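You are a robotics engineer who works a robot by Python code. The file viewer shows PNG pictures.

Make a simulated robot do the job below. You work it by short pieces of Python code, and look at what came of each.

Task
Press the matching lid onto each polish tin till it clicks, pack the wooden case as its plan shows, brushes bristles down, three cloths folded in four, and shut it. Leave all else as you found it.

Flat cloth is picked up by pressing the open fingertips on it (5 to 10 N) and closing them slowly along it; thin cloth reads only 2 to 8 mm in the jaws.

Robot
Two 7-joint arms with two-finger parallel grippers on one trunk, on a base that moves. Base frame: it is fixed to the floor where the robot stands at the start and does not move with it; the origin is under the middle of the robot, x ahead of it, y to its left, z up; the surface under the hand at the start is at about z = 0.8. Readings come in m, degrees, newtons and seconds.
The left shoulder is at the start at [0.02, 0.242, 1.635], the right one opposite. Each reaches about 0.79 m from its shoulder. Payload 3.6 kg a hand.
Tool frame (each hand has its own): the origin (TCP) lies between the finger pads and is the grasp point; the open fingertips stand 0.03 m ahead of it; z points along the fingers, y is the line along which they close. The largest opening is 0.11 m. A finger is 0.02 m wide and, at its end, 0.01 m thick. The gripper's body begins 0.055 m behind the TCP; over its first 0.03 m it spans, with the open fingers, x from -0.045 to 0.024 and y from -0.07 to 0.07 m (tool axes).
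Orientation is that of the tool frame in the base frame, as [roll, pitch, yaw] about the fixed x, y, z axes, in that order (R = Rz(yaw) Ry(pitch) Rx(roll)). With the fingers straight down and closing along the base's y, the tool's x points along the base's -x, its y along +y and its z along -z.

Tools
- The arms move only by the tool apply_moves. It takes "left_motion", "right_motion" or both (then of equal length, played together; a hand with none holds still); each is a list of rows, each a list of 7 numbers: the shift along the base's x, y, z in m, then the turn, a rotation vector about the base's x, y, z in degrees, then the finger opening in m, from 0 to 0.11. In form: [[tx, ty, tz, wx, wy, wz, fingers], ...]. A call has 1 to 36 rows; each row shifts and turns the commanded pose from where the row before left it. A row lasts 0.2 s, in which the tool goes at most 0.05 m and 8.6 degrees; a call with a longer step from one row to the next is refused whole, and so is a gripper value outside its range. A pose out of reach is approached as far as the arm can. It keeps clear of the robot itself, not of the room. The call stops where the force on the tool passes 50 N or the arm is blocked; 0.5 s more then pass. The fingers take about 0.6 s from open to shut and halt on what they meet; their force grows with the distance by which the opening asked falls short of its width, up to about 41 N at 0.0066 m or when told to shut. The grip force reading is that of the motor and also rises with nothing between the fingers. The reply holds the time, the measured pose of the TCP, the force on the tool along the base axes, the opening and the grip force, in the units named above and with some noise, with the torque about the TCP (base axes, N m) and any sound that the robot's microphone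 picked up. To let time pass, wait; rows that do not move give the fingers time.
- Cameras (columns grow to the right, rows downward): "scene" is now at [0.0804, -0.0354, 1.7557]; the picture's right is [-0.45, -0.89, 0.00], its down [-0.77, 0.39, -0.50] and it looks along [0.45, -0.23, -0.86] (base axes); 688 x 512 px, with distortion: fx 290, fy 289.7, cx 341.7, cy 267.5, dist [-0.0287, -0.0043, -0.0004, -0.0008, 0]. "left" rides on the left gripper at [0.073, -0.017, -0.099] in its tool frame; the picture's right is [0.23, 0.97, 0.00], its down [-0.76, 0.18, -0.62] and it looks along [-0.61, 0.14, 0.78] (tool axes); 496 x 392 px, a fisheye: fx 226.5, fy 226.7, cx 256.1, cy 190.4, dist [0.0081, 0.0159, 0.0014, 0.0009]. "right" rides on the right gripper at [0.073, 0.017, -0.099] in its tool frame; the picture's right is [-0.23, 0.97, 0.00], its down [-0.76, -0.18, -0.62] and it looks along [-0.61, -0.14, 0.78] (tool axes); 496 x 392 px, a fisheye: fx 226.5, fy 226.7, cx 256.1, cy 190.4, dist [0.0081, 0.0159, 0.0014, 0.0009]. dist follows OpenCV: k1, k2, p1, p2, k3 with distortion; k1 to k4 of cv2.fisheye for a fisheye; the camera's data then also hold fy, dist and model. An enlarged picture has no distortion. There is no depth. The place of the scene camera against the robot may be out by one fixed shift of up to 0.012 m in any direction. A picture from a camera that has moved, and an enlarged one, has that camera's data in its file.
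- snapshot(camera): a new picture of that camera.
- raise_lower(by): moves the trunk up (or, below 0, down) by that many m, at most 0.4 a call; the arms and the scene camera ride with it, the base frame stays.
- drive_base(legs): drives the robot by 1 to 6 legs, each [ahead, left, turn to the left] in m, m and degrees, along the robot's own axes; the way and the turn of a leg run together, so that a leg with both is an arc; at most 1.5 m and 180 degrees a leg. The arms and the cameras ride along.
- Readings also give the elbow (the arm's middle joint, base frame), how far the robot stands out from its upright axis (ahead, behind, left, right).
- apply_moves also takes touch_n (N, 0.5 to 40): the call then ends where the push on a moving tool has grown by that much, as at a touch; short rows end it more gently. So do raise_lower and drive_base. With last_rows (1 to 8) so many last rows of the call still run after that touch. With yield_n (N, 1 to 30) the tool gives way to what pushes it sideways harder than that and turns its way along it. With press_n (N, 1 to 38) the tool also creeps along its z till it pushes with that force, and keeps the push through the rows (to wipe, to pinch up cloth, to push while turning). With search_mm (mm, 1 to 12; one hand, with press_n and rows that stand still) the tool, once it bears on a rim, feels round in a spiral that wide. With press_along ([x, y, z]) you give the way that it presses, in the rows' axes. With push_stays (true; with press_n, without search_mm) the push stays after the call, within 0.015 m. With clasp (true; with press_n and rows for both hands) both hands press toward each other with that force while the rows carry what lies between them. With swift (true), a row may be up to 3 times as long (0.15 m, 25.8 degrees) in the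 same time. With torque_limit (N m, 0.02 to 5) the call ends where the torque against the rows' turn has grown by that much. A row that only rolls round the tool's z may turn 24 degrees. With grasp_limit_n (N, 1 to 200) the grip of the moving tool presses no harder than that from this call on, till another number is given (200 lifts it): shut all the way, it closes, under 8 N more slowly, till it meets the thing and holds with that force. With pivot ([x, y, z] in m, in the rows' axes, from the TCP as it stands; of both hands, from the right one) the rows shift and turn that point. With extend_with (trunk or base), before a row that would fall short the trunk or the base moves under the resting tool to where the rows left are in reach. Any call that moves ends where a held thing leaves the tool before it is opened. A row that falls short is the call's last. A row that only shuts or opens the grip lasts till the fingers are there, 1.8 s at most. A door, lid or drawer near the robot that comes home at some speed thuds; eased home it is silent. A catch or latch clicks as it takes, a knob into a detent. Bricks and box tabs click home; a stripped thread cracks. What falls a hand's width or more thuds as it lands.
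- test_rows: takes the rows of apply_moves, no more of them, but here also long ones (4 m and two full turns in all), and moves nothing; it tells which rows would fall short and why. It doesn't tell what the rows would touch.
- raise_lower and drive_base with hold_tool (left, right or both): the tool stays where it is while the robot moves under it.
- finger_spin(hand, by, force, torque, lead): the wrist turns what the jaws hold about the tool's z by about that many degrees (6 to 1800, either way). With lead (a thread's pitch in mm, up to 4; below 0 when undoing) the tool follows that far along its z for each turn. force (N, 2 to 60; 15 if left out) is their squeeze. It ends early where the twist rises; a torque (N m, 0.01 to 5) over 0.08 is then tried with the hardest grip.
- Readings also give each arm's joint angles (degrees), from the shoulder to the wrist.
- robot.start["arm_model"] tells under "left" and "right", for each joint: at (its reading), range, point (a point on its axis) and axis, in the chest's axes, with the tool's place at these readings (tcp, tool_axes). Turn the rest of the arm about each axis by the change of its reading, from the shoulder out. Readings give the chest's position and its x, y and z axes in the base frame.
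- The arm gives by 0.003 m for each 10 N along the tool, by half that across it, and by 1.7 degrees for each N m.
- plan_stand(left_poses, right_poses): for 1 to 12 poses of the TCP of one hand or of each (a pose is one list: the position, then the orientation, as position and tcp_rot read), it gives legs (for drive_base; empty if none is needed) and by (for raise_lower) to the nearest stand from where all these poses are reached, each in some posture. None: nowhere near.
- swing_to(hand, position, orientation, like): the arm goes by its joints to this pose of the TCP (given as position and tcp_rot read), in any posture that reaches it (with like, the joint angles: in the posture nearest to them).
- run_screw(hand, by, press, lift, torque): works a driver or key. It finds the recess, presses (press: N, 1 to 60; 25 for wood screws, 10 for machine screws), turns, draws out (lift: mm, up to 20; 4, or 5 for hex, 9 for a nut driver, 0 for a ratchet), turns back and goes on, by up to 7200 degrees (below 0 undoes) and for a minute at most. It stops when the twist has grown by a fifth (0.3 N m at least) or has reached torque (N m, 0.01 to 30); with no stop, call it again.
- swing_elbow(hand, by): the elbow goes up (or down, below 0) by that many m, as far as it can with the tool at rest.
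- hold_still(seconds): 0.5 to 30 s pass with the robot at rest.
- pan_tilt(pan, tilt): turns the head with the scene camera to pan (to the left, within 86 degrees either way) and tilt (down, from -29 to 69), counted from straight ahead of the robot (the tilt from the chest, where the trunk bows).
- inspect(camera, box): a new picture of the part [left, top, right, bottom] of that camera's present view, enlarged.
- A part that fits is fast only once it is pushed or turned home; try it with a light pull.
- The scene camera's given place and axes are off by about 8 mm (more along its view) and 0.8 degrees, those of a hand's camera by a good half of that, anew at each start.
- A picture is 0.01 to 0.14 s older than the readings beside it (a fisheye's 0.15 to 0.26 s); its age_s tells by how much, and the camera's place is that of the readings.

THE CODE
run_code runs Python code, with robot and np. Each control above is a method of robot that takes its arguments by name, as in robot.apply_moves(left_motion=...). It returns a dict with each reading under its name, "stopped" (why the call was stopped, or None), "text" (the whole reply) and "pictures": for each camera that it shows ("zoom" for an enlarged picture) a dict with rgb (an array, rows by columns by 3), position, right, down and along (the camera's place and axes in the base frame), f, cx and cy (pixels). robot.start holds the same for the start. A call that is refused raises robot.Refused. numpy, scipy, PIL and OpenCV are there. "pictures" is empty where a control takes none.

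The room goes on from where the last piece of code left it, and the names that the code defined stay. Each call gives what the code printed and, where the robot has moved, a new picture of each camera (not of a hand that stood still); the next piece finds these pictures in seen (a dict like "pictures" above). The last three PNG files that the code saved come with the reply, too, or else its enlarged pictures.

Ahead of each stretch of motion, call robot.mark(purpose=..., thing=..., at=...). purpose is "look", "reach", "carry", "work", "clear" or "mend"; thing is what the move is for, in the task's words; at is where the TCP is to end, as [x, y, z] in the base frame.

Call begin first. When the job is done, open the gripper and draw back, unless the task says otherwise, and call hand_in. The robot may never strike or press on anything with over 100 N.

Request:
begin()

```text
The code runs in /workdir/runs/start0.
clock: 0.0
left_position: [0.3457, -0.0315, 1.2584]
left_tcp_rot: [180.0, 0.0, 179.9]
left_ft_force: [0.0, 0.0, 0.0]
left_ft_torque: [0.0, 0.0, 0.0]
left_width: 0.1099
left_finger_force: 0.0
left_joint angles: [74.8, 4.9, -107.4, 90.6, -130.9, 85.6, -114.4]
left_elbow: [0.32, 0.2409, 1.5451]
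right_position: [0.3273, -0.348, 1.2495]
right_tcp_rot: [179.7, 0.0, -179.9]
right_ft_force: [0.0, 0.0, 0.0]
right_ft_torque: [0.0, 0.0, 0.0]
right_width: 0.1099
right_finger_force: 0.1
right_joint angles: [1.8, 14.2, 10.1, 113.3, 126.0, 159.0, 106.6]
right_elbow: [0.058, -0.323, 1.335]
trunk travel left (down, up): [-0.749, 0.014]
robot x, y, heading: [0.0, -0.0016, 0.2]
stands out: [0.41, 0.27, 0.31, 0.42]
chest position: [0.0004, -0.0003, 1.6352]
chest axes: [[1.0, 0.0, 0.0], [0.0, 1.0, 0.0002], [0.0, -0.0002, 1.0]]
head pan, tilt: [-26.6, 59.7]
at 0 s; pictures: scene, right, left
```

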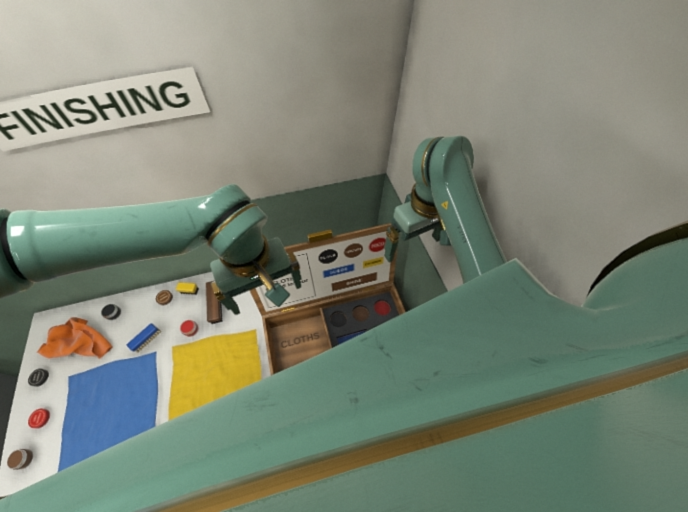

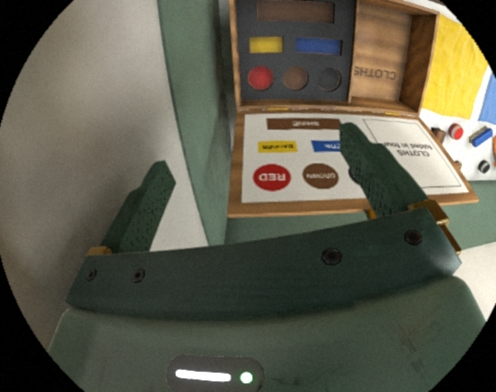

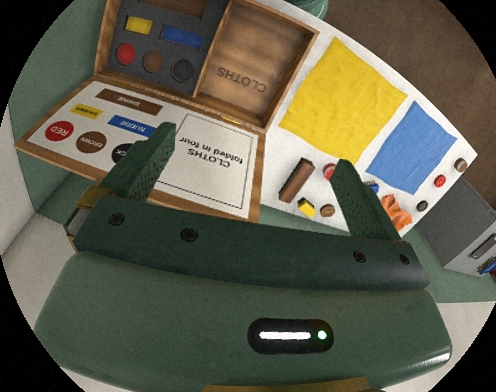

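```python
import time,os,json
s=robot.start
for k,v in s.items():
    if k=='pictures':
        for c,p in v.items():
            print(c,{a:(b if a!='rgb' else b.shape) for a,b in p.items()})
    elif k!='text': print(k,v)
print([m for m in dir(robot) if not m.startswith('_')])
r=robot.inspect(camera='scene',box=[0,260,240,500])
r=robot.inspect(camera='scene',box=[230,215,420,385])
print(r['text'])
print({a:(b if a!='rgb' else b.shape) for a,b in r['pictures']['zoom'].items()})
print(os.listdir('.'))
```

```text
stopped None
clock 0.0
left_position [0.3457, -0.0315, 1.2584]
left_tcp_rot [180.0, 0.0, 179.9]
left_ft_force [0.0, 0.0, 0.0]
left_ft_torque [0.0, 0.0, 0.0]
left_width 0.1099
left_finger_force 0.0
left_joint angles [74.8, 4.9, -107.4, 90.6, -130.9, 85.6, -114.4]
left_elbow [0.32, 0.2409, 1.5451]
right_position [0.3273, -0.348, 1.2495]
right_tcp_rot [179.7, 0.0, -179.9]
right_ft_force [0.0, 0.0, 0.0]
right_ft_torque [0.0, 0.0, 0.0]
right_width 0.1099
right_finger_force 0.1
right_joint angles [1.8, 14.2, 10.1, 113.3, 126.0, 159.0, 106.6]
right_elbow [0.058, -0.323, 1.335]
trunk travel left (down, up) [-0.749, 0.014]
robot x, y, heading [0.0, -0.0016, 0.2]
stands out [0.41, 0.27, 0.31, 0.42]
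chest position [0.0004, -0.0003, 1.6352]
chest axes [[1.0, 0.0, 0.0], [0.0, 1.0, 0.0002], [0.0, -0.0002, 1.0]]
head pan, tilt [-26.6, 59.7]
scene {'position': array([ 0.0804, -0.0354,  1.7557]), 'right': array([-0.4481, -0.894 ,  0.    ]), 'down': array([-0.7721,  0.387 , -0.5041]), 'along': array([ 0.4507, -0.2259, -0.8636]), 'f': 290.0, 'cx': 341.7, 'cy': 267.5, 'fy': 289.7, 'dist': array([-0.0287, -0.0043, -0.0004, -0.0008,  0.    ]), 'model': 'radial', 'age_s': 0.08, 'rgb': (512, 688, 3)}
right {'position': array([ 0.2542, -0.3311,  1.3477]), 'right': array([0.2266, 0.974 , 0.0049]), 'down': array([ 0.7614, -0.1804,  0.6227]), 'along': array([ 0.6074, -0.1374, -0.7825]), 'f': 226.5, 'cx': 256.1, 'cy': 190.4, 'fy': 226.7, 'dist': array([0.0081, 0.0159, 0.0014, 0.0009]), 'model': 'fisheye', 'age_s': 0.2, 'rgb': (392, 496, 3)}
left {'position': array([ 0.2723, -0.0492,  1.3573]), 'right': array([-2.245e-01,  9.745e-01, -1.000e-04]), 'down': array([0.7623, 0.1757, 0.6229]), 'along': array([ 0.607 ,  0.1398, -0.7823]), 'f': 226.5, 'cx': 256.1, 'cy': 190.4, 'fy': 226.7, 'dist': array([0.0081, 0.0159, 0.0014, 0.0009]), 'model': 'fisheye', 'age_s': 0.223, 'rgb': (392, 496, 3)}
arm_model {'left': {'at': [74.85, 4.93, -107.43, 90.59, -130.92, 85.56, -114.41], 'range': [[-66.0, 170.0], [-23.0, 147.0], [-147.0, 147.0], [2.0, 144.0], [-164.0, 164.0], [-164.0, 164.0], [-172.0, 172.0]], 'point': [[0.0195, 0.174, 0.0002], [0.0195, 0.242, 0.0002], [0.1095, 0.25, -0.0241], [0.3196, 0.241, -0.09], [0.3468, 0.1556, -0.1261], [0.345, -0.0307, -0.1863], [0.345, -0.0308, -0.2413]], 'axis': [[0.0, -1.0, 0.0002], [0.2611, 0.0002, 0.9653], [-0.9617, -0.0858, 0.2602], [-0.274, 0.2983, -0.9143], [0.0091, 0.9514, 0.3077], [0.7892, 0.3564, 0.5002], [-0.0003, 0.0005, 1.0]], 'slides': [False, False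, False, False, False, False, False], 'tcp': [0.3451, -0.0308, -0.3763], 'tool_axes': [[-1.0, 0.0022, -0.0003], [0.0022, 1.0, -0.0005], [0.0003, -0.0005, -1.0]]}, 'right': {'at': [1.77, 14.21, 10.07, 113.28, 125.95, 159.03, 106.61], 'range': [[-66.0, 170.0], [-23.0, 147.0], [-147.0, 147.0], [2.0, 144.0], [-164.0, 164.0], [-164.0, 164.0], [-172.0, 172.0]], 'point': [[0.0195, -0.1734, 0.0003], [0.0195, -0.2414, 0.0003], [0.0223, -0.2644, -0.0904], [0.0576, -0.323, -0.2998], [0.1518, -0.337, -0.2834], [0.3263, -0.3484, -0.1952], [0.3263, -0.3482, -0.2502]], 'axis': [[0.0, -1.0, 0.0002], [-0.9995, 0.0, -0.0312], [0.0303, -0.2457, -0.9689], [-0.1824, -0.9544, 0.2363], [0.8908, -0.0587, 0.4506], [0.83, 0.2507, -0.4982], [0.0009, 0.0047, -1.0]], 'slides': [False, False, False, False, False, False, False], 'tcp': [0.3265, -0.3476, -0.3852], 'tool_axes': [[-1.0, -0.0011, -0.0009], [-0.0011, 1.0, 0.0047], [0.0009, 0.0047, -1.0]]}}
['Refused', 'start']
2.97 times; it has an f, cx and cy of its own
{'position': array([ 0.0804, -0.0354,  1.7557]), 'right': array([-0.4481, -0.894 ,  0.    ]), 'down': array([-0.7721,  0.387 , -0.5041]), 'along': array([ 0.4507, -0.2259, -0.8636]), 'f': 861.4, 'cx': 393.8, 'cy': 156.7, 'age_s': 0.08, 'rgb': (510, 688, 3)}
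['now.json', '.link', '.new', '.mark', '.shown', 'printed.txt', 'pics']
at 0 s; pictures: 002_zoom.png, 003_zoom.png
```

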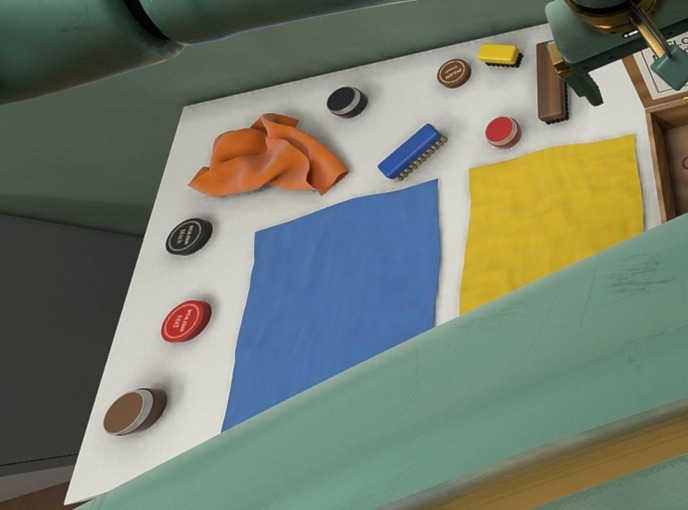

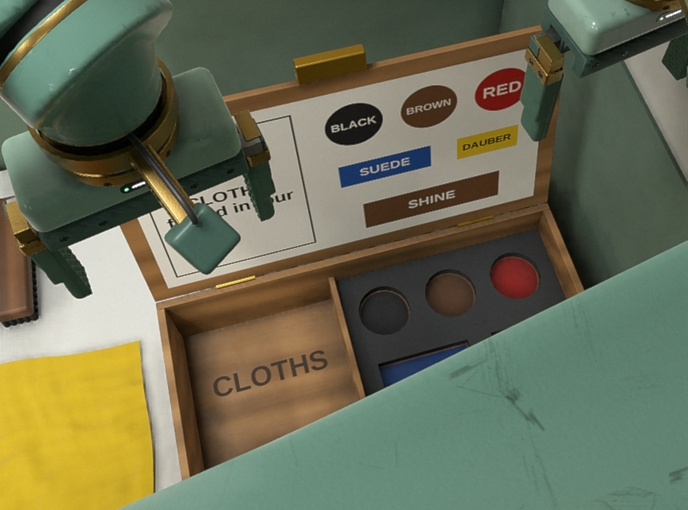

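```python
import cv2, numpy as np
from PIL import Image
from scipy.spatial.transform import Rotation as Rot
np.set_printoptions(precision=4,suppress=True,linewidth=160)
def ray(p,u,v):
    f=p['f'];fy=p.get('fy',f);x=(u-p['cx'])/f;y=(v-p['cy'])/fy
    m=p.get('model')
    if m=='radial':
        K=np.array([[f,0,p['cx']],[0,fy,p['cy']],[0,0,1.]])
        x,y=cv2.undistortPoints(np.array([[[u,v]]],float),K,np.array(p['dist'],float))[0,0]
        d=np.array([x,y,1.])
    elif m=='fisheye':
        td=np.hypot(x,y);k=p['dist'];t=td
        for _ in range(20):
            t=t-(t*(1+k[0]*t**2+k[1]*t**4+k[2]*t**6+k[3]*t**8)-td)/(1+3*k[0]*t**2+5*k[1]*t**4+7*k[2]*t**6+9*k[3]*t**8)
        s=np.sin(t)/td if td>1e-9 else 1
        d=np.array([x*s,y*s,np.cos(t)])
    else: d=np.array([x,y,1.])
    w=d[0]*np.array(p['right'])+d[1]*np.array(p['down'])+d[2]*np.array(p['along'])
    return w/np.linalg.norm(w)
def onz(p,u,v,z):
    d=ray(p,u,v);o=np.array(p['position']);return o+d*(z-o[2])/d[2]
def proj(p,P):
    P=np.atleast_2d(np.array(P,float))-np.array(p['position'])
    c=np.stack([P@np.array(p['right']),P@np.array(p['down']),P@np.array(p['along'])],1)
    f=p['f'];fy=p.get('fy',f);m=p.get('model')
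    if m=='fisheye':
        r=np.hypot(c[:,0],c[:,1])+1e-12;t=np.arctan2(r,c[:,2]);k=p['dist']
        td=t*(1+k[0]*t**2+k[1]*t**4+k[2]*t**6+k[3]*t**8)
        x=c[:,0]/r*td;y=c[:,1]/r*td
    else:
        x=c[:,0]/c[:,2];y=c[:,1]/c[:,2]
        if m=='radial':
            k1,k2,p1,p2,k3=p['dist'];r2=x*x+y*y;g=1+k1*r2+k2*r2**2+k3*r2**3
            x,y=x*g+2*p1*x*y+p2*(r2+2*x*x),y*g+p1*(r2+2*y*y)+2*p2*x*y
    return np.stack([x*f+p['cx'],y*fy+p['cy']],1)
def tri(obs):
    A=np.zeros((3,3));b=np.zeros(3)
    for p,u,v in obs:
        d=ray(p,u,v);M=np.eye(3)-np.outer(d,d);A+=M;b+=M@np.array(p['position'])
    X=np.linalg.solve(A,b)
    res=[np.linalg.norm(np.cross(X-np.array(p['position']),ray(p,u,v))) for p,u,v in obs]
    return X,np.array(res)
def ortho(p,x0,x1,y0,y1,z,res=0.001,name=None,grid=0.05):
    # top view: up = +x, left = +y
    xs=np.arange(x1,x0,-res);ys=np.arange(y1,y0,-res)
    X,Y=np.meshgrid(xs,ys,indexing='ij')
    uv=proj(p,np.stack([X.ravel(),Y.ravel(),np.full(X.size,z)],1)).astype(np.float32)
    im=cv2.remap(np.ascontiguousarray(p['rgb']),uv[:,0].reshape(X.shape),uv[:,1].reshape(X.shape),cv2.INTER_CUBIC)
    if grid:
        ov=im.copy()
        for x in np.arange(np.ceil(x0/grid)*grid,x1,grid):
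            r=int(round((x1-x)/res));cv2.line(ov,(0,r),(im.shape[1],r),(0,255,255),1);cv2.putText(im,'%.2f'%x,(0,r-2),0,0.4,(255,0,255),1);cv2.putText(ov,'%.2f'%x,(0,r-2),0,0.4,(255,0,255),1)
        for y in np.arange(np.ceil(y0/grid)*grid,y1,grid):
            c=int(round((y1-y)/res));cv2.line(ov,(c,0),(c,im.shape[0]),(0,255,255),1);cv2.putText(im,'%.2f'%y,(c+2,10),0,0.4,(255,0,255),1);cv2.putText(ov,'%.2f'%y,(c+2,10),0,0.4,(255,0,255),1)
        im=cv2.addWeighted(im,0.7,ov,0.3,0)
    if name: Image.fromarray(im).save(name)
    return im
def save(p,name,scale=1):
    im=p['rgb'] if isinstance(p,dict) else p
    if scale!=1: im=cv2.resize(im,None,fx=scale,fy=scale,interpolation=cv2.INTER_CUBIC)
    Image.fromarray(im).save(name)
def zoom(cam,box):
    return robot.inspect(camera=cam,box=[int(round(b)) for b in box])['pictures']['zoom']
P0=robot.start['pictures']
zL1=zoom('left',[85,0,325,190]); zL2=zoom('left',[265,130,385,225]); zR1=zoom('right',[220,0,440,130])
```

```text
at 0 s; pictures: 004_zoom.png, 005_zoom.png, 006_zoom.png
```

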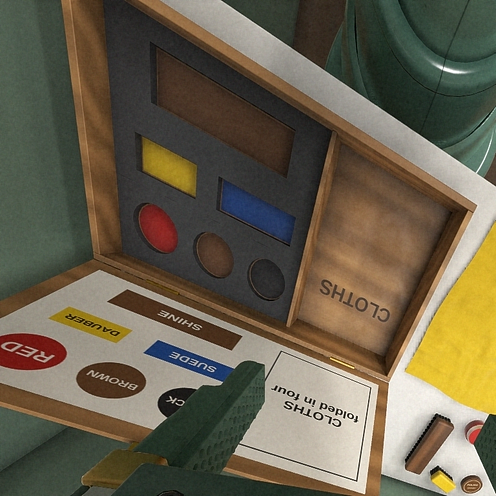

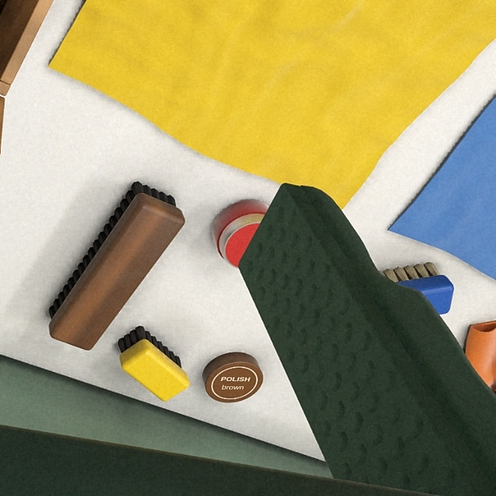

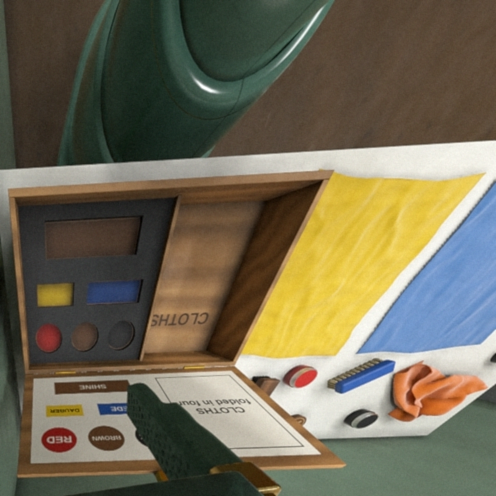

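```python
a=ortho(P0['scene'],0.1,0.85,-0.55,0.95,0.8,0.0015,'o_scene.png',0.1)
a=ortho(P0['left'],0.1,0.85,-0.55,0.95,0.8,0.0015,'o_left.png',0.1)
a=ortho(P0['right'],0.1,0.85,-0.55,0.95,0.8,0.0015,'o_right.png',0.1)
```

```text
at 0 s; pictures: o_scene.png, o_left.png, o_right.png
```

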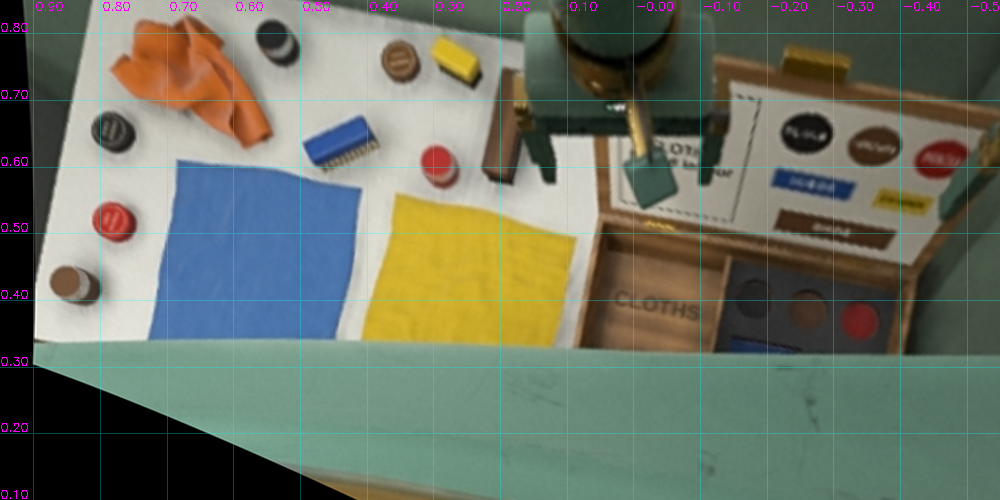

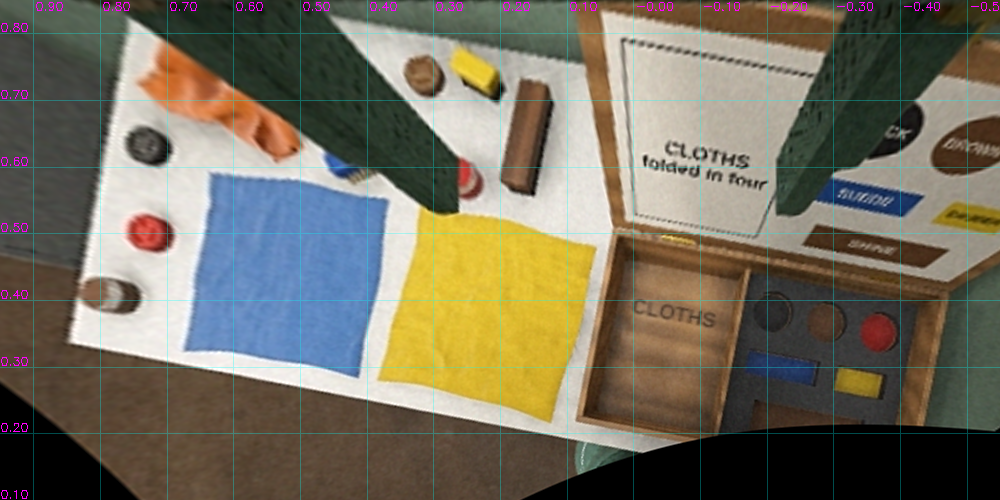

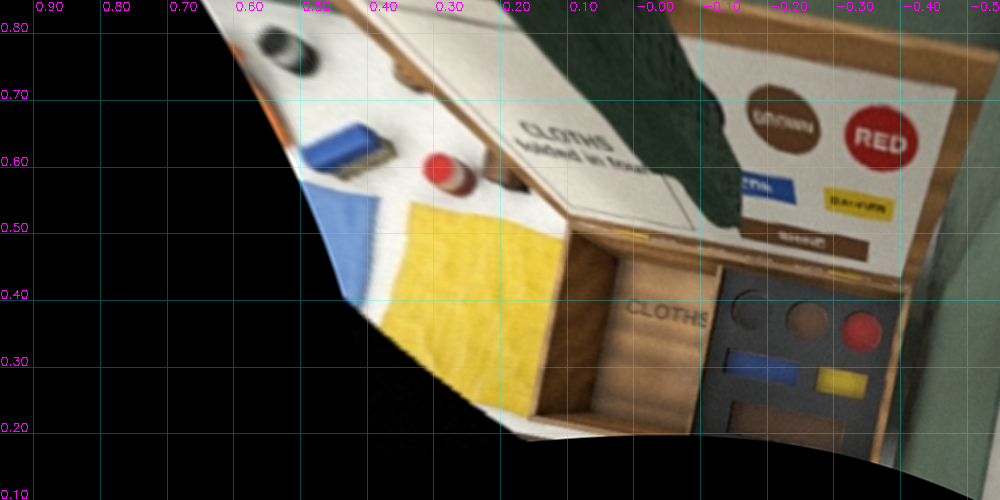

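```python
def o2w(c,r,x1=0.85,y1=0.95,res=0.0015,z=0.8): return np.array([x1-r*res,y1-c*res,z])
def triP(obs):
    A=np.zeros((3,3));b=np.zeros(3);L=[]
    for o,P in obs:
        o=np.array(o);d=(P-o)/np.linalg.norm(P-o);M=np.eye(3)-np.outer(d,d);A+=M;b+=M@o;L.append((o,d))
    X=np.linalg.solve(A,b);return X,np.array([np.linalg.norm(np.cross(X-o,d)) for o,d in L])
S,L,R_=P0['scene']['position'],P0['left']['position'],P0['right']['position']
pts={'yel far right':[(S,(576,238)),(L,(596,247))],
'yel far left':[(S,(396,194)),(R_,(411,201))],
'blue far right':[(S,(361,188)),(L,(387,199)),(R_,(380,198))],
'blue far left':[(S,(177,160)),(L,(211,173))],
'red lid':[(S,(113,221)),(L,(149,232))],
'yel near right':[(L,(552,422)),(R_,(533,418))],
'CLOTHS O':[(S,(650,305)),(L,(667,313)),(R_,(662,314))],
'red pocket':[(S,(860,321)),(L,(878,331)),(R_,(862,331))],
'brown pocket':[(S,(809,310)),(L,(827,321)),(R_,(807,320))],
'case far left':[(S,(601,215)),(L,(611,226)),(R_,(566,215))],
'case near left':[(L,(578,424)),(R_,(529,419))],
'red tin':[(S,(437,162)),(R_,(438,169))]}
for k,v in pts.items(): print(k,triP([(o,o2w(*q)) for o,q in v]))
```

```text
yel far right (array([0.5509, 0.0966, 0.6388]), array([0.0142, 0.0142]))
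yel far left (array([0.5666, 0.3655, 0.7753]), array([0.0043, 0.0043]))
blue far right (array([0.5733, 0.4118, 0.7694]), array([0.0124, 0.0155, 0.0073]))
blue far left (array([0.6531, 0.7527, 0.7061]), array([0.0078, 0.0078]))
red lid (array([0.5448, 0.844 , 0.7205]), array([0.0093, 0.0093]))
yel near right (array([0.224 , 0.1062, 0.8508]), array([0.0019, 0.0019]))
CLOTHS O (array([ 0.3844, -0.0388,  0.7979]), array([0.0161, 0.0122, 0.0053]))
red pocket (array([ 0.349 , -0.3359,  0.8457]), array([0.0118, 0.005 , 0.0072]))
brown pocket (array([ 0.3625, -0.2619,  0.8515]), array([0.0123, 0.0066, 0.0061]))
case far left (array([0.4816, 0.0312, 0.8867]), array([0.0107, 0.0123, 0.0024]))
case near left (array([0.227 , 0.0561, 0.9131]), array([0.0012, 0.0012]))
red tin (array([0.6012, 0.2938, 0.8011]), array([0.0046, 0.0046]))
at 0 s; pictures: none, as the robot has not moved
```

```python
robot.mark(purpose='look',thing='table with tins, brushes and cloths',at=[0.3457,-0.0315,1.2584])
r=robot.pan_tilt(pan=28,tilt=50)
print(r['text'])
S1=robot.snapshot(camera='scene')['pictures']['scene']
print({a:b for a,b in S1.items() if a!='rgb'})
```

```text
clock: 1.6
left_position: [0.3457, -0.0314, 1.2584]
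left_tcp_rot: [180.0, 0.0, 179.9]
left_ft_force: [0.0, 0.0, 0.0]
left_ft_torque: [0.0, 0.0, 0.0]
left_width: 0.1099
left_finger_force: 0.1
left_joint angles: [74.8, 4.9, -107.4, 90.6, -130.9, 85.6, -114.4]
left_elbow: [0.32, 0.2409, 1.5451]
right_position: [0.3273, -0.3479, 1.2495]
right_tcp_rot: [179.7, 0.0, -179.9]
right_ft_force: [-0.1, 0.0, 0.0]
right_ft_torque: [0.01, -0.01, 0.0]
right_width: 0.1099
right_finger_force: 0.0
right_joint angles: [1.8, 14.2, 10.1, 113.3, 126.0, 159.0, 106.6]
right_elbow: [0.058, -0.323, 1.335]
trunk travel left (down, up): [-0.749, 0.014]
robot x, y, heading: [0.0, -0.0016, 0.2]
stands out: [0.41, 0.27, 0.31, 0.42]
chest position: [0.0004, -0.0002, 1.6352]
chest axes: [[1.0, 0.0, 0.0], [0.0, 1.0, 0.0001], [0.0, -0.0001, 1.0]]
head pan, tilt: [28.0, 50.1]
{'position': array([0.091 , 0.0427, 1.7699]), 'right': array([ 0.4698, -0.8828, -0.0003]), 'down': array([-0.6774, -0.3603, -0.6413]), 'along': array([ 0.566 ,  0.3015, -0.7673]), 'f': 290.0, 'cx': 341.7, 'cy': 267.5, 'fy': 289.7, 'dist': array([-0.0287, -0.0043, -0.0004, -0.0008,  0.    ]), 'model': 'radial', 'age_s': 0.079}
at 2 s; pictures: scene
```

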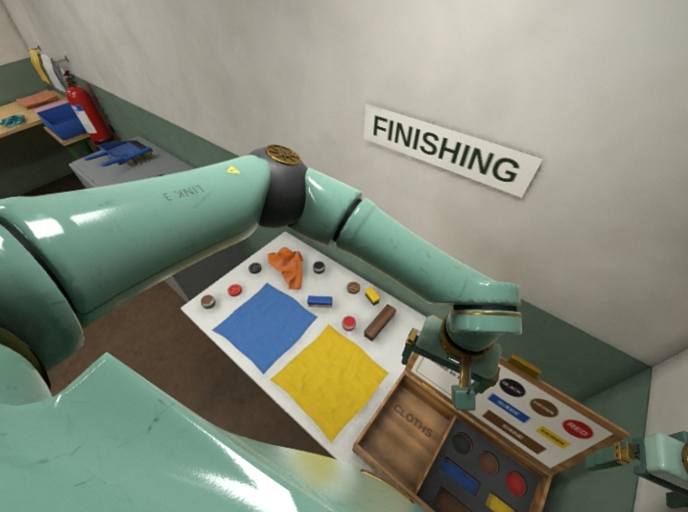

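```python
Z1=zoom('scene',[175,225,335,345]); Z2=zoom('scene',[295,255,415,345]); Z3=zoom('scene',[200,270,420,450])
```

```text
at 2 s; pictures: 010_zoom.png, 011_zoom.png, 012_zoom.png
```

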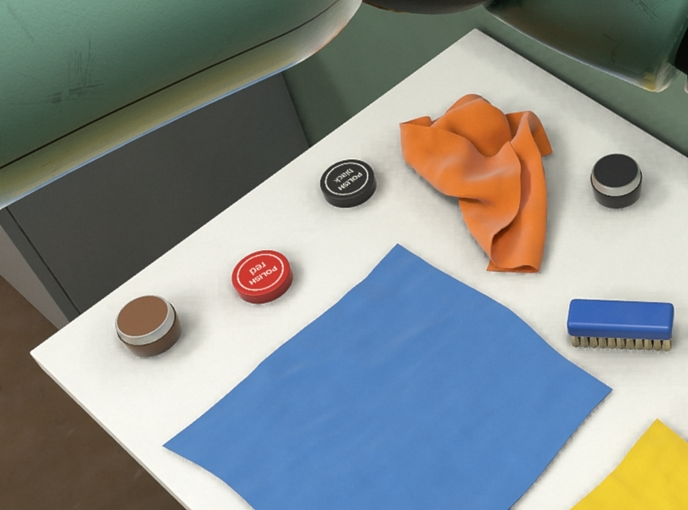

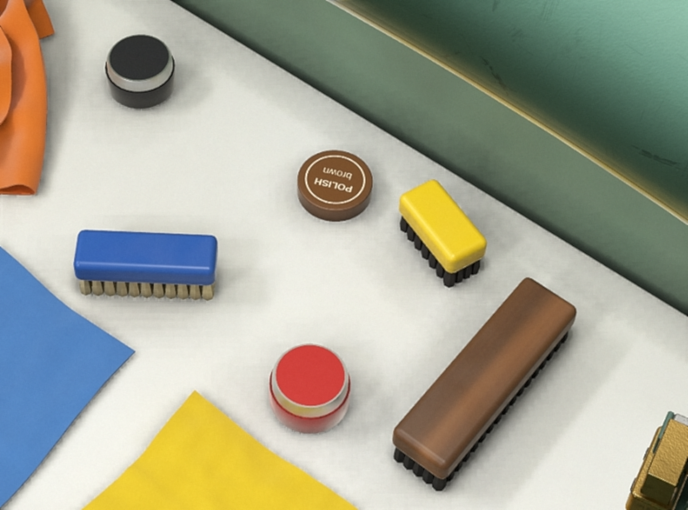

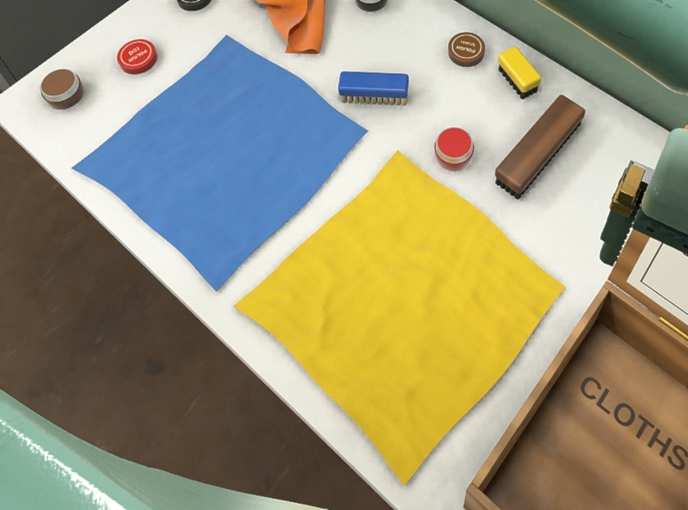

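```python
Z4=zoom('scene',[345,340,640,512]); Z5=zoom('scene',[0,30,240,310])
save(Z4,'z4.png');save(Z5,'z5.png')
a=ortho(S1,0.1,0.9,-0.5,1.0,0.8,0.0012,'o_scene.png',0.1)
```

```text
at 2 s; pictures: z4.png, z5.png, o_scene.png
```

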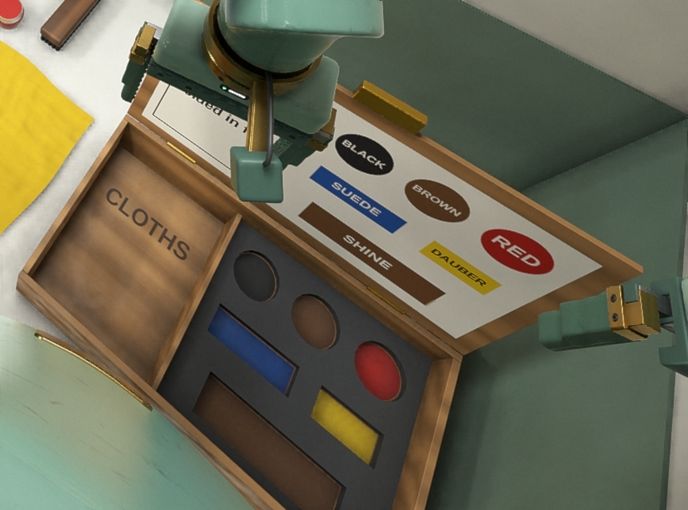

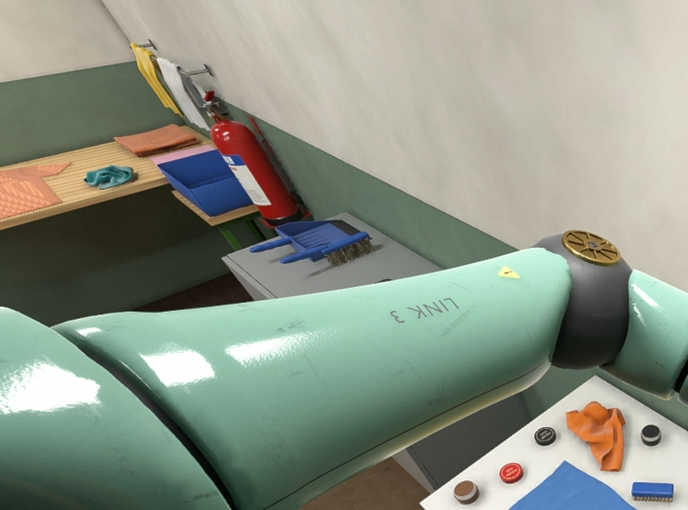

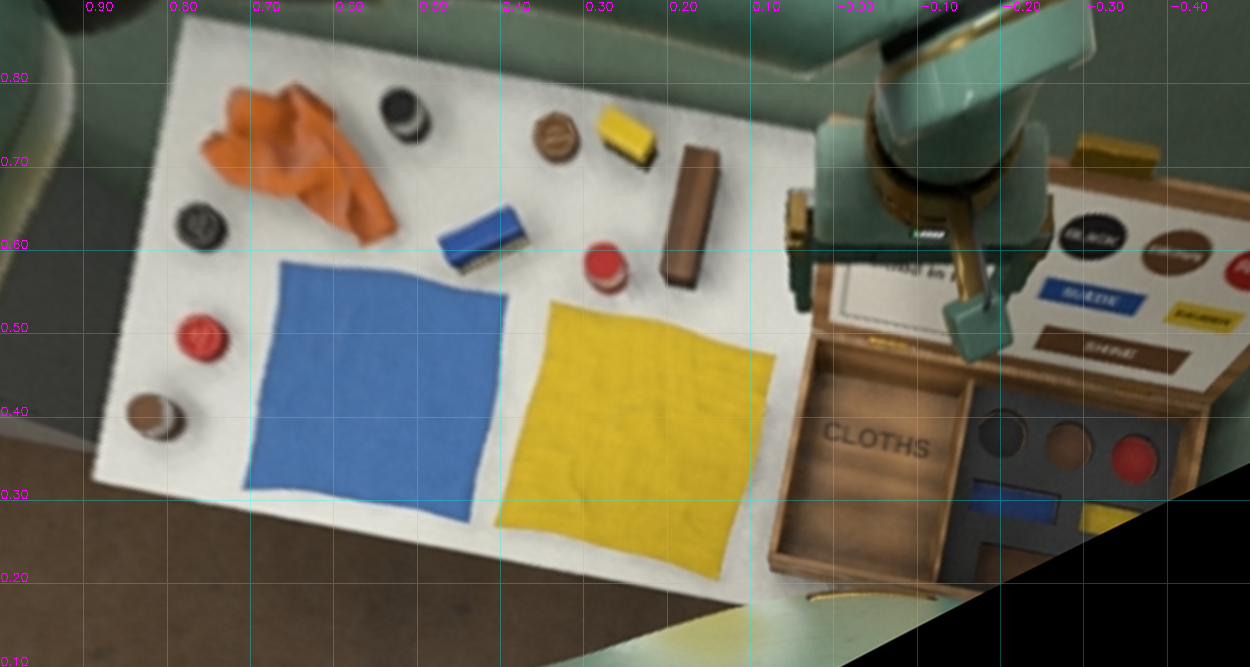

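```python
zR2=zoom('right',[150,0,420,110])
zL3=zoom('left',[250,0,496,200])
def ps(l=None,r=None):
    kw={}
    if l is not None: kw['left_poses']=[list(map(float,q)) for q in l]
    if r is not None: kw['right_poses']=[list(map(float,q)) for q in r]
    try:
        o=robot.plan_stand(**kw)
        return o if o is None else {k:v for k,v in o.items() if k not in('pictures',)}
    except robot.Refused as e: return 'refused '+str(e)
print(ps(l=[[0.40,0.80,0.8,180,0,170],[0.5,0.75,0.8,180,0,170],[0.62,0.75,0.8,180,0,170],[0.76,0.51,0.8,180,0,170]]))
print(ps(l=[[0.4,0.3,0.8,180,0,170]]))
print(ps(r=[[0.35,-0.3,0.83,180,0,170]]))
o=robot.test_rows(left_motion=[[0.1,0.3,-0.45,0,0,0,0.11]]);print(o['text'])
```

```text
{'stopped': None, 'text': 'legs: [[0.15, 0.3, 0.0], [0.0, 0.0, -15.0]]\nby: -0.5', 'legs': [[0.15, 0.3, 0.0], [0.0, 0.0, -15.0]], 'by': -0.5}
{'stopped': None, 'text': 'legs: []\nby: -0.4', 'legs': [], 'by': -0.4}
{'stopped': None, 'text': 'legs: []\nby: -0.3', 'legs': [], 'by': -0.3}
left hand would fall short: row 1 (row 1: joint 7 at its end (1 is at the shoulder); short by 0.221 m and 0.0 degrees; the last pose is in reach with the trunk moved by -0.3 m; with extend_with the robot looks for a place from which the rows are in reach)
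at 2 s; pictures: scene, 015_zoom.png, 016_zoom.png
```

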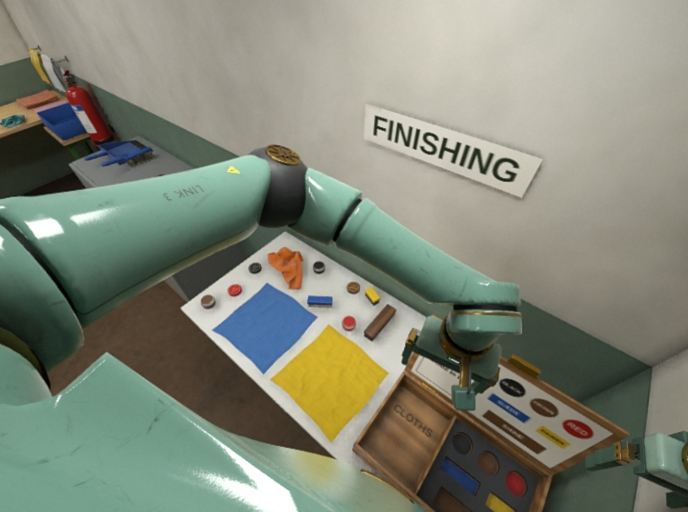

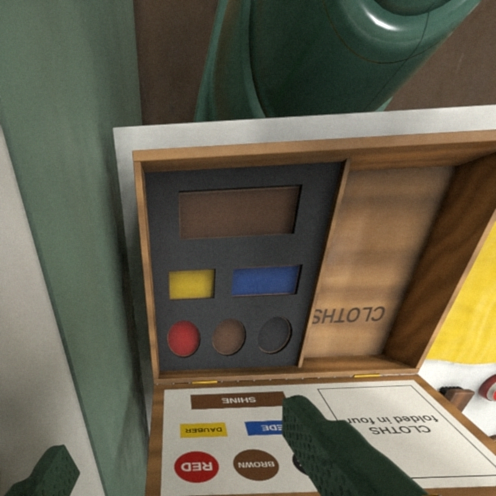

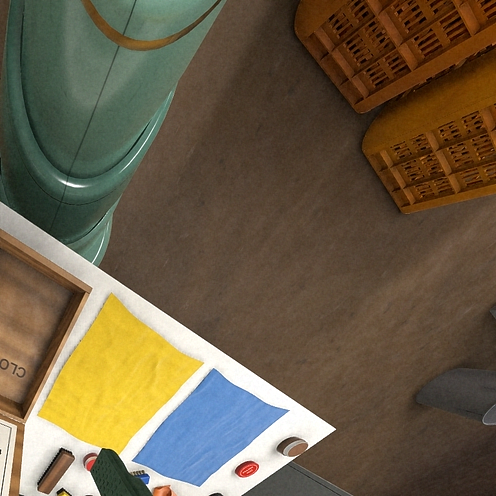

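```python
zR3=zoom('right',[230,0,496,40])
zL4=zoom('left',[170,0,450,40])
for q in [(360,113),(402,213),(297,30)]: print('crate',onz(zL3,*q,0.0))
print(onz(zL3,416,400,0.0),onz(zL3,335,430,0.78))
```

```text
crate [-0.4715  0.9677  0.    ]
crate [-0.3421  1.3846  0.    ]
crate [-0.5334  0.6266  0.    ]
[0.1786 2.4031 0.    ] [0.3432 0.8827 0.78  ]
at 2 s; pictures: 022_zoom.png, 023_zoom.png
```

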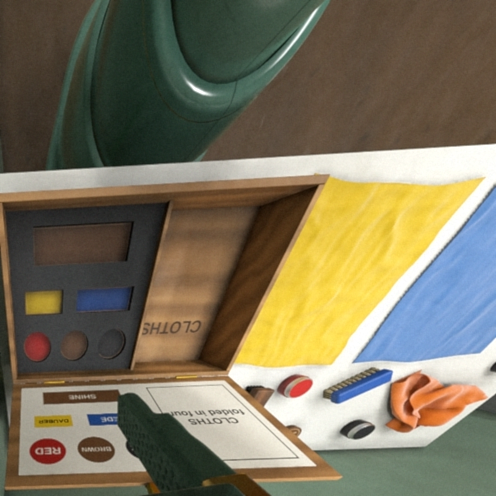

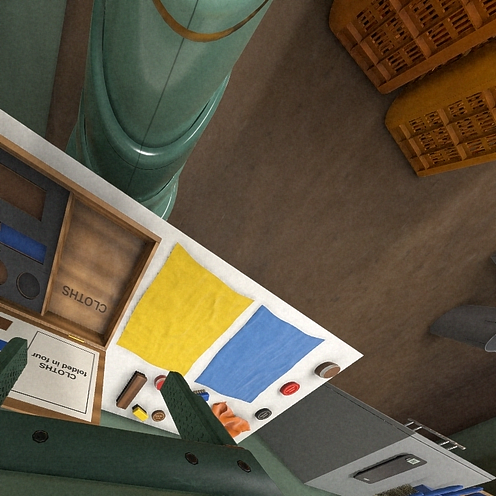

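```python
print(tri([(zR3,228,88),(zL4,143,153)]))
print(tri([(zR3,222,118),(zL4,137,177)]))
# case corners
print('case near-left top',tri([(zR3,330,176),(zL4,160,238),(Z4,17,277)]))
print('yellow near-left',tri([(zR3,484,179),(zL4,254,303),(Z3,234,305)]))
print('yellow near-left',tri([(zR3,484,179),(zL4,254,303)]))
for k,v in robot.start['arm_model'].items():
    pts=np.array(v['point']);print(k,np.linalg.norm(pts[3]-pts[1]),np.linalg.norm(pts[5]-pts[3]),np.linalg.norm(np.array(v['tcp'])-pts[5]))
# wall on the right, behind
print(onz(zR2,137,100,0),onz(zR2,135,10,0))
```

```text
(array([0.0964, 0.0062, 0.7535]), array([0.0047, 0.0047]))
(array([0.1252, 0.0056, 0.7523]), array([0.0084, 0.0084]))
case near-left top (array([0.2233, 0.0711, 0.8927]), array([0.0075, 0.0098, 0.0102]))
yellow near-left (array([0.2797, 0.4095, 0.788 ]), array([0.0067, 0.0094, 0.0091]))
yellow near-left (array([0.283 , 0.3741, 0.822 ]), array([0.0024, 0.0024]))
left 0.31336408537035637 0.28937819544671983 0.1900000526315717
right 0.31332120898528404 0.28945813168746876 0.19000178946525736
[-0.1654 -0.3525  0.    ] [-0.3038 -0.3117  0.    ]
at 2 s; pictures: none, as the robot has not moved
```

```python
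print('ring',tri([(zL4,188,38),(Z4,95,362)]))
for q in [(188,38),(200,3),(160,115)]:
    d=ray(zL4,*q);o=zL4['position'];print('seam',o+d*(0-o[1])/d[1])
print('sign TR',tri([(P0['scene'],194,67),(S1,543,158)]),tri([(P0['scene'],211,112),(S1,523,198)]))
AM=robot.start['arm_model']
def fk(side,q,full=False):
    m=AM[side];R=np.eye(3);t=np.zeros(3);pts=[];axs=[]
    for i in range(7):
        p=np.array(m['point'][i]);a=np.array(m['axis'][i]);a=a/np.linalg.norm(a)
        pts.append(R@p+t);axs.append(R@a)
        Ri=Rot.from_rotvec(a*np.radians(q[i]-m['at'][i])).as_matrix()
        t=R@(p-Ri@p)+t;R=R@Ri
    T=np.array(m['tool_axes']).T
    P=R@np.array(m['tcp'])+t;RR=R@T
    return (P,RR,np.array(pts),np.array(axs)) if full else (P,RR)
for sd in ['left','right']:
    P,RR,pts,axs=fk(sd,[0]*7,True);print(sd,P,RR,pts,axs,sep='\n')
zS=zoom('scene',[0,330,480,512])
```

```text
ring (array([ 0.1577, -0.0175,  1.1249]), array([0.0003, 0.0003]))
seam [ 0.0961 -0.      0.9998]
seam [0.0878 0.     1.0159]
seam [0.1169 0.     0.9308]
sign TR (array([ 0.6789, -0.0518,  1.508 ]), array([0.0014, 0.0014])) (array([ 0.6408, -0.0494,  1.4461]), array([0.0025, 0.0025]))
left
[ 0.0197  0.2417 -0.7897]
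[[-1.      0.0001  0.0002]
 [ 0.0001  1.     -0.0004]
 [-0.0002 -0.0004 -1.    ]]
[[ 0.0195  0.174   0.0002]
 [ 0.0195  0.242   0.0002]
 [ 0.0196  0.2419 -0.0934]
 [ 0.0488  0.2419 -0.3118]
 [ 0.0197  0.2418 -0.4039]
 [ 0.0196  0.2417 -0.5997]
 [ 0.0196  0.2417 -0.6547]]
[[ 0.     -1.      0.0002]
 [ 1.      0.      0.0003]
 [-0.0002  0.0003  1.    ]
 [-0.0001 -1.      0.0003]
 [-0.0002  0.0003  1.    ]
 [-0.0002 -0.8658  0.5005]
 [-0.0002  0.0004  1.    ]]
right
[ 0.0197 -0.2417 -0.7896]
[[-1.      0.0001  0.0004]
 [ 0.0001  1.     -0.0002]
 [-0.0004 -0.0002 -1.    ]]
[[ 0.0195 -0.1734  0.0003]
 [ 0.0195 -0.2414  0.0003]
 [ 0.0195 -0.2414 -0.0933]
 [ 0.0488 -0.2415 -0.3117]
 [ 0.0196 -0.2415 -0.4038]
 [ 0.0196 -0.2417 -0.5996]
 [ 0.0196 -0.2416 -0.6546]]
[[ 0.     -1.      0.0002]
 [-1.      0.     -0.0003]
 [ 0.0004 -0.0002 -1.    ]
 [-0.0001 -1.      0.0002]
 [ 0.0003 -0.0002 -1.    ]
 [ 0.     -0.866  -0.5   ]
 [ 0.0004 -0.0002 -1.    ]]
at 2 s; pictures: 024_zoom.png
```

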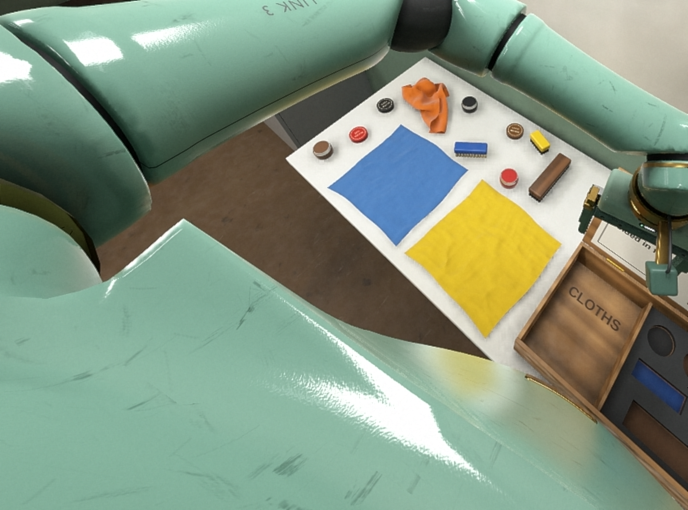

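```python
def rv(a,deg): return Rot.from_rotvec(np.array(a,float)/np.linalg.norm(a)*np.radians(deg)).as_matrix()
def Rz(d): return rv([0,0,1],d)
def eul(e): return Rot.from_euler('xyz',e,degrees=True).as_matrix()
def toeul(R): return Rot.from_matrix(R).as_euler('xyz',degrees=True)
def sp1(w,p,q):
    p=p-w*(w@p);q=q-w*(w@q);return np.degrees(np.arctan2(w@np.cross(p,q),p@q))
def sp2(w1,w2,p,q):
    c=w1@w2;al=(c*(w2@p)-w1@q)/(c*c-1);be=(c*(w1@q)-w2@p)/(c*c-1);x=np.cross(w1,w2)
    g=(p@p-al*al-be*be-2*al*be*c)/(x@x)
    if g<0: return []
    out=[]
    for s in(1,-1):
        z=al*w1+be*w2+s*np.sqrt(g)*x;out.append((sp1(w1,z,q),sp1(w2,p,z)))
    return out
AX={'left':np.array([[0,-1,0],[1,0,0],[0,0,1],[0,-1,0],[0,0,1],[0,-.866,.5],[0,0,1.]]),
    'right':np.array([[0,-1,0],[-1,0,0],[0,0,-1],[0,-1,0],[0,0,-1],[0,-.866,-.5],[0,0,-1.]])}
for k in AX: AX[k]=AX[k]/np.linalg.norm(AX[k],axis=1)[:,None]
LIM=np.array(AM['left']['range']);T0=np.diag([-1.,1,-1])
def ikall(side,P,R,step=10,margin=3):
    # P,R in chest frame; returns list of (q, elbow)
    S=np.array([0.0195,0.2417*(1 if side=='left' else -1),0]);A=AX[side]
    W=P-0.19*R[:,2]-S;d=np.linalg.norm(W)
    e=np.array([0.0292,0,-0.3119]);f=np.array([-0.0292,0,-0.288]);le,lf=np.linalg.norm(e),np.linalg.norm(f)
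    c=(d*d-le*le-lf*lf)/(2*le*lf)
    if abs(c)>1: return []
    q4=np.degrees(np.arccos(c))+np.degrees(np.arctan2(.0292,.3119)+np.arctan2(.0292,.288))
    if q4>LIM[3,1]-1: return []
    R4=rv(A[3],q4);w0=e+R4@f
    Ra=Rot.align_vectors([W/d],[w0/np.linalg.norm(w0)])[0].as_matrix()
    out=[]
    for sw in np.arange(0,360,step):
        Rs=rv(W,sw)@Ra
        for q1,q2 in sp2(A[0],A[1],A[2],Rs@A[2]):
            R3=(rv(A[0],q1)@rv(A[1],q2)).T@Rs;q3=sp1(A[2],np.array([1.,0,0]),R3[:,0])
            if not all(LIM[i,0]+margin<x<LIM[i,1]-margin for i,x in enumerate((q1,q2,q3))): continue
            Rw=(Rs@R4).T@R@T0.T
            for q5,q6 in sp2(A[4],A[5],A[6],Rw@A[6]):
                R7=(rv(A[4],q5)@rv(A[5],q6)).T@Rw;q7=sp1(A[6],np.array([1.,0,0]),R7[:,0])
                q=np.array([q1,q2,q3,q4,q5,q6,q7])
                if np.all(q[4:]>LIM[4:,0]+margin) and np.all(q[4:]<LIM[4:,1]-margin): out.append((q,S+Rs@e))
    return out
P,RR=fk('left',AM['left']['at'])
for q,e in ikall('left',P,RR,15): print(q.round(0),e.round(2))
P,RR=fk('right',AM['right']['at']);print()
for q,e in ikall('right',P,RR,15): print(q.round(0),e.round(2))
```

```text
[  14.  -20.  -32.   91.   52. -149.   94.] [ 0.11  0.12 -0.27]
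[ 14. -20. -32.  91. 110. 149. 151.] [ 0.11  0.12 -0.27]
[  21.  -11.  -41.   91.   68. -150.  106.] [ 0.15  0.16 -0.27]
[ 21. -11. -41.  91. 124. 150. 163.] [ 0.15  0.16 -0.27]
[  28.   -4.  -51.   91.   78. -144.  113.] [ 0.18  0.2  -0.26]
[  37.    1.  -62.   91.   84. -134.  116.] [ 0.22  0.22 -0.24]
[  46.    5.  -73.   91.   88. -123.  117.] [ 0.25  0.24 -0.21]
[  56.    7.  -85.   91.   92. -110.  117.] [ 0.28  0.25 -0.17]
[  56.    7.  -85.   91. -159.  110. -133.] [ 0.28  0.25 -0.17]
[ 67.   7. -98.  91.  96. -96. 117.] [ 0.31  0.25 -0.13]
[  67.    7.  -98.   91. -143.   96. -122.] [ 0.31  0.25 -0.13]
[  77.    4. -110.   91.  100.  -83.  115.] [ 0.32  0.24 -0.08]
[  77.    4. -110.   91. -128.   83. -113.] [ 0.32  0.24 -0.08]
[  86.   -0. -121.   91.  104.  -70.  112.] [ 0.33  0.22 -0.04]
[  86.   -0. -121.   91. -114.   70. -106.] [ 0.33  0.22 -0.04]
[  94.   -6. -131.   91.  110.  -56.  108.] [0.33 0.19 0.  ]
[  94.   -6. -131.   91. -100.   56. -102.] [0.33 0.19 0.  ]
[ 101.  -14. -141.   91.  119.  -43.  101.] [0.32 0.15 0.04]
[ 101.  -14. -141.   91.  -84.   43. -101.] [0.32 0.15 0.04]

[  12.  -12.   31.  113.   50. -157.   30.] [ 0.11 -0.19 -0.3 ]
[ 12. -12.  31. 113.  94. 157.  75.] [ 0.11 -0.19 -0.3 ]
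[  89.   66. -129.  113.   89.  -64.   71.] [ 0.17 -0.52 -0.02]
[  89.   66. -129.  113. -125.   64. -144.] [ 0.17 -0.52 -0.02]
[ 59.  70. -92. 113.  89. -78.  70.] [ 0.13 -0.52 -0.07]
[  59.   70.  -92.  113. -135.   78. -154.] [ 0.13 -0.52 -0.07]
[ 28.  66. -54. 113.  89. -93.  70.] [ 0.1  -0.52 -0.12]
[  28.   66.  -54.  113. -147.   93. -166.] [ 0.1  -0.52 -0.12]
[  11.   57.  -30.  113.   89. -108.   70.] [ 0.08 -0.5  -0.17]
[   3.   46.  -15.  113.   88. -123.   69.] [ 0.06 -0.46 -0.22]
[   1.   34.   -4.  113.   88. -137.   69.] [ 0.05 -0.41 -0.26]
[   1.   22.    5.  113.   87. -151.   68.] [ 0.05 -0.36 -0.29]
[  1.  22.   5. 113. 142. 151. 122.] [ 0.05 -0.36 -0.29]
at 2 s; pictures: none, as the robot has not moved
```

```python
def closest_axis(p,u,v,ax=(0.0,0.0)):
    d=ray(p,u,v);o=np.array(p['position']);t=-((o[:2]-ax)@d[:2])/(d[:2]@d[:2]);X=o+t*d
    return X,np.linalg.norm(X[:2]-ax)
for q in [(91,3),(270,3),(88,60),(232,70),(207,130),(85,110)]: print(q,closest_axis(zL4,*q))
TH=-10.7
def t2b(u,v,z=0.8): return Rz(TH)@np.array([u,v,z])
def b2t(P): return Rz(-TH)@np.array(P,float)
def reach(side,stand,uvz,yaw,tilt=0,step=15):
    u0,v0,h,zs=stand
    Rb=Rz(h);P=Rb.T@(np.array(uvz)-np.array([u0,v0,zs]));R=Rb.T@eul([180,tilt,180+yaw])
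    return [(q,Rb@e+np.array([u0,v0,zs])) for q,e in ikall(side,P,R,step)]
st=(-0.005,0.38,-28,1.2)
T={'brown tin':(0.245,0.86),'red lid':(0.346,0.834),'black lid':(0.479,0.859),'black tin':(0.648,0.636),'brown lid':(0.661,0.461),'red tin':(0.515,0.372)}
for k,(u,v) in T.items():
    for z in(0.83,0.93):
        s=reach('left',st,(u,v,z),0)
        a=[x for x in s if x[0][5]>0];b=[x for x in s if x[0][5]<0]
        print(k,z,len(a),len(b))
        for grp in(a,b):
            if grp:
                q,e=min(grp,key=lambda x:abs(x[1][2]-1.14));print('    ',q.round(0),e.round(2))
```

```text
(91, 3) (array([ 0.0303, -0.1136,  0.8509]), np.float64(0.11760245080044622))
(270, 3) (array([0.0422, 0.077 , 0.961 ]), np.float64(0.08777872291771874))
(88, 60) (array([ 0.0358, -0.1199,  0.7685]), np.float64(0.12510337382326278))
(232, 70) (array([0.0492, 0.083 , 0.892 ]), np.float64(0.0964962997073099))
(207, 130) (array([0.0721, 0.098 , 0.8197]), np.float64(0.12168999940490792))
(85, 110) (array([ 0.0458, -0.1294,  0.651 ]), np.float64(0.13721104569152112))
brown tin 0.83 16 21
     [ 83.  40. 128. 120.  92.  76.  19.] [0.42 0.67 1.15]
     [  83.   40.  128.  120.  -45.  -76. -118.] [0.42 0.67 1.15]
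brown tin 0.93 12 14
     [ 82.  33. 108. 129.  72. 102.  13.] [0.43 0.64 1.16]
     [  82.   33.  108.  129.  -45. -102. -104.] [0.43 0.64 1.16]
red lid 0.83 21 25
     [ 83.  25. 124. 113.  88.  77.  42.] [0.44 0.59 1.15]
     [ 83.  25. 124. 113. -49. -77. -95.] [0.44 0.59 1.15]
red lid 0.93 14 20
     [ 78.  17. 103. 122.  70. 107.  33.] [0.43 0.56 1.14]
     [  78.   17.  103.  122.  -42. -107.  -79.] [0.43 0.56 1.14]
black lid 0.83 23 30
     [ -60.   72.   38.   85. -119.   78.  168.] [0.22 0.88 1.14]
     [-60.  72.  38.  85. 105. -78.  32.] [0.22 0.88 1.14]
black lid 0.93 21 23
     [ 78.  20.  98.  93.  68. 106.  60.] [0.43 0.57 1.14]
     [  78.   20.   98.   93.  -46. -106.  -53.] [0.43 0.57 1.14]
black tin 0.83 12 19
     [ 82.   8. 118.  57.  61.  75. 122.] [0.42 0.5  1.15]
     [ 82.   8. 118.  57. -78. -75. -16.] [0.42 0.5  1.15]
black tin 0.93 13 19
     [ 80.   1.  90.  68.  67. 104. 106.] [0.41 0.47 1.14]
     [  80.    1.   90.   68.  -48. -104.   -8.] [0.41 0.47 1.14]
brown lid 0.83 14 19
     [  80.   34. -116.   44.  -93.   74. -165.] [0.43 0.59 1.14]
     [  80.   34. -116.   44.  128.  -74.   57.] [0.43 0.59 1.14]
brown lid 0.93 15 19
     [ 78. -12.  82.  57.  69. 106. 130.] [0.38 0.41 1.14]
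     [  78.  -12.   82.   57.  -44. -106.   17.] [0.38 0.41 1.14]
red tin 0.83 9 12
     [  80.   39. -109.   86. -118.   76. -123.] [0.43 0.62 1.15]
     [  80.   39. -109.   86.  105.  -76.   99.] [0.43 0.62 1.15]
red tin 0.93 4 6
     [  80.   44.  -90.   94. -129.  101. -133.] [0.43 0.65 1.16]
     [  80.   44.  -90.   94.  113. -101.  110.] [0.43 0.65 1.16]
at 2 s; pictures: none, as the robot has not moved
```

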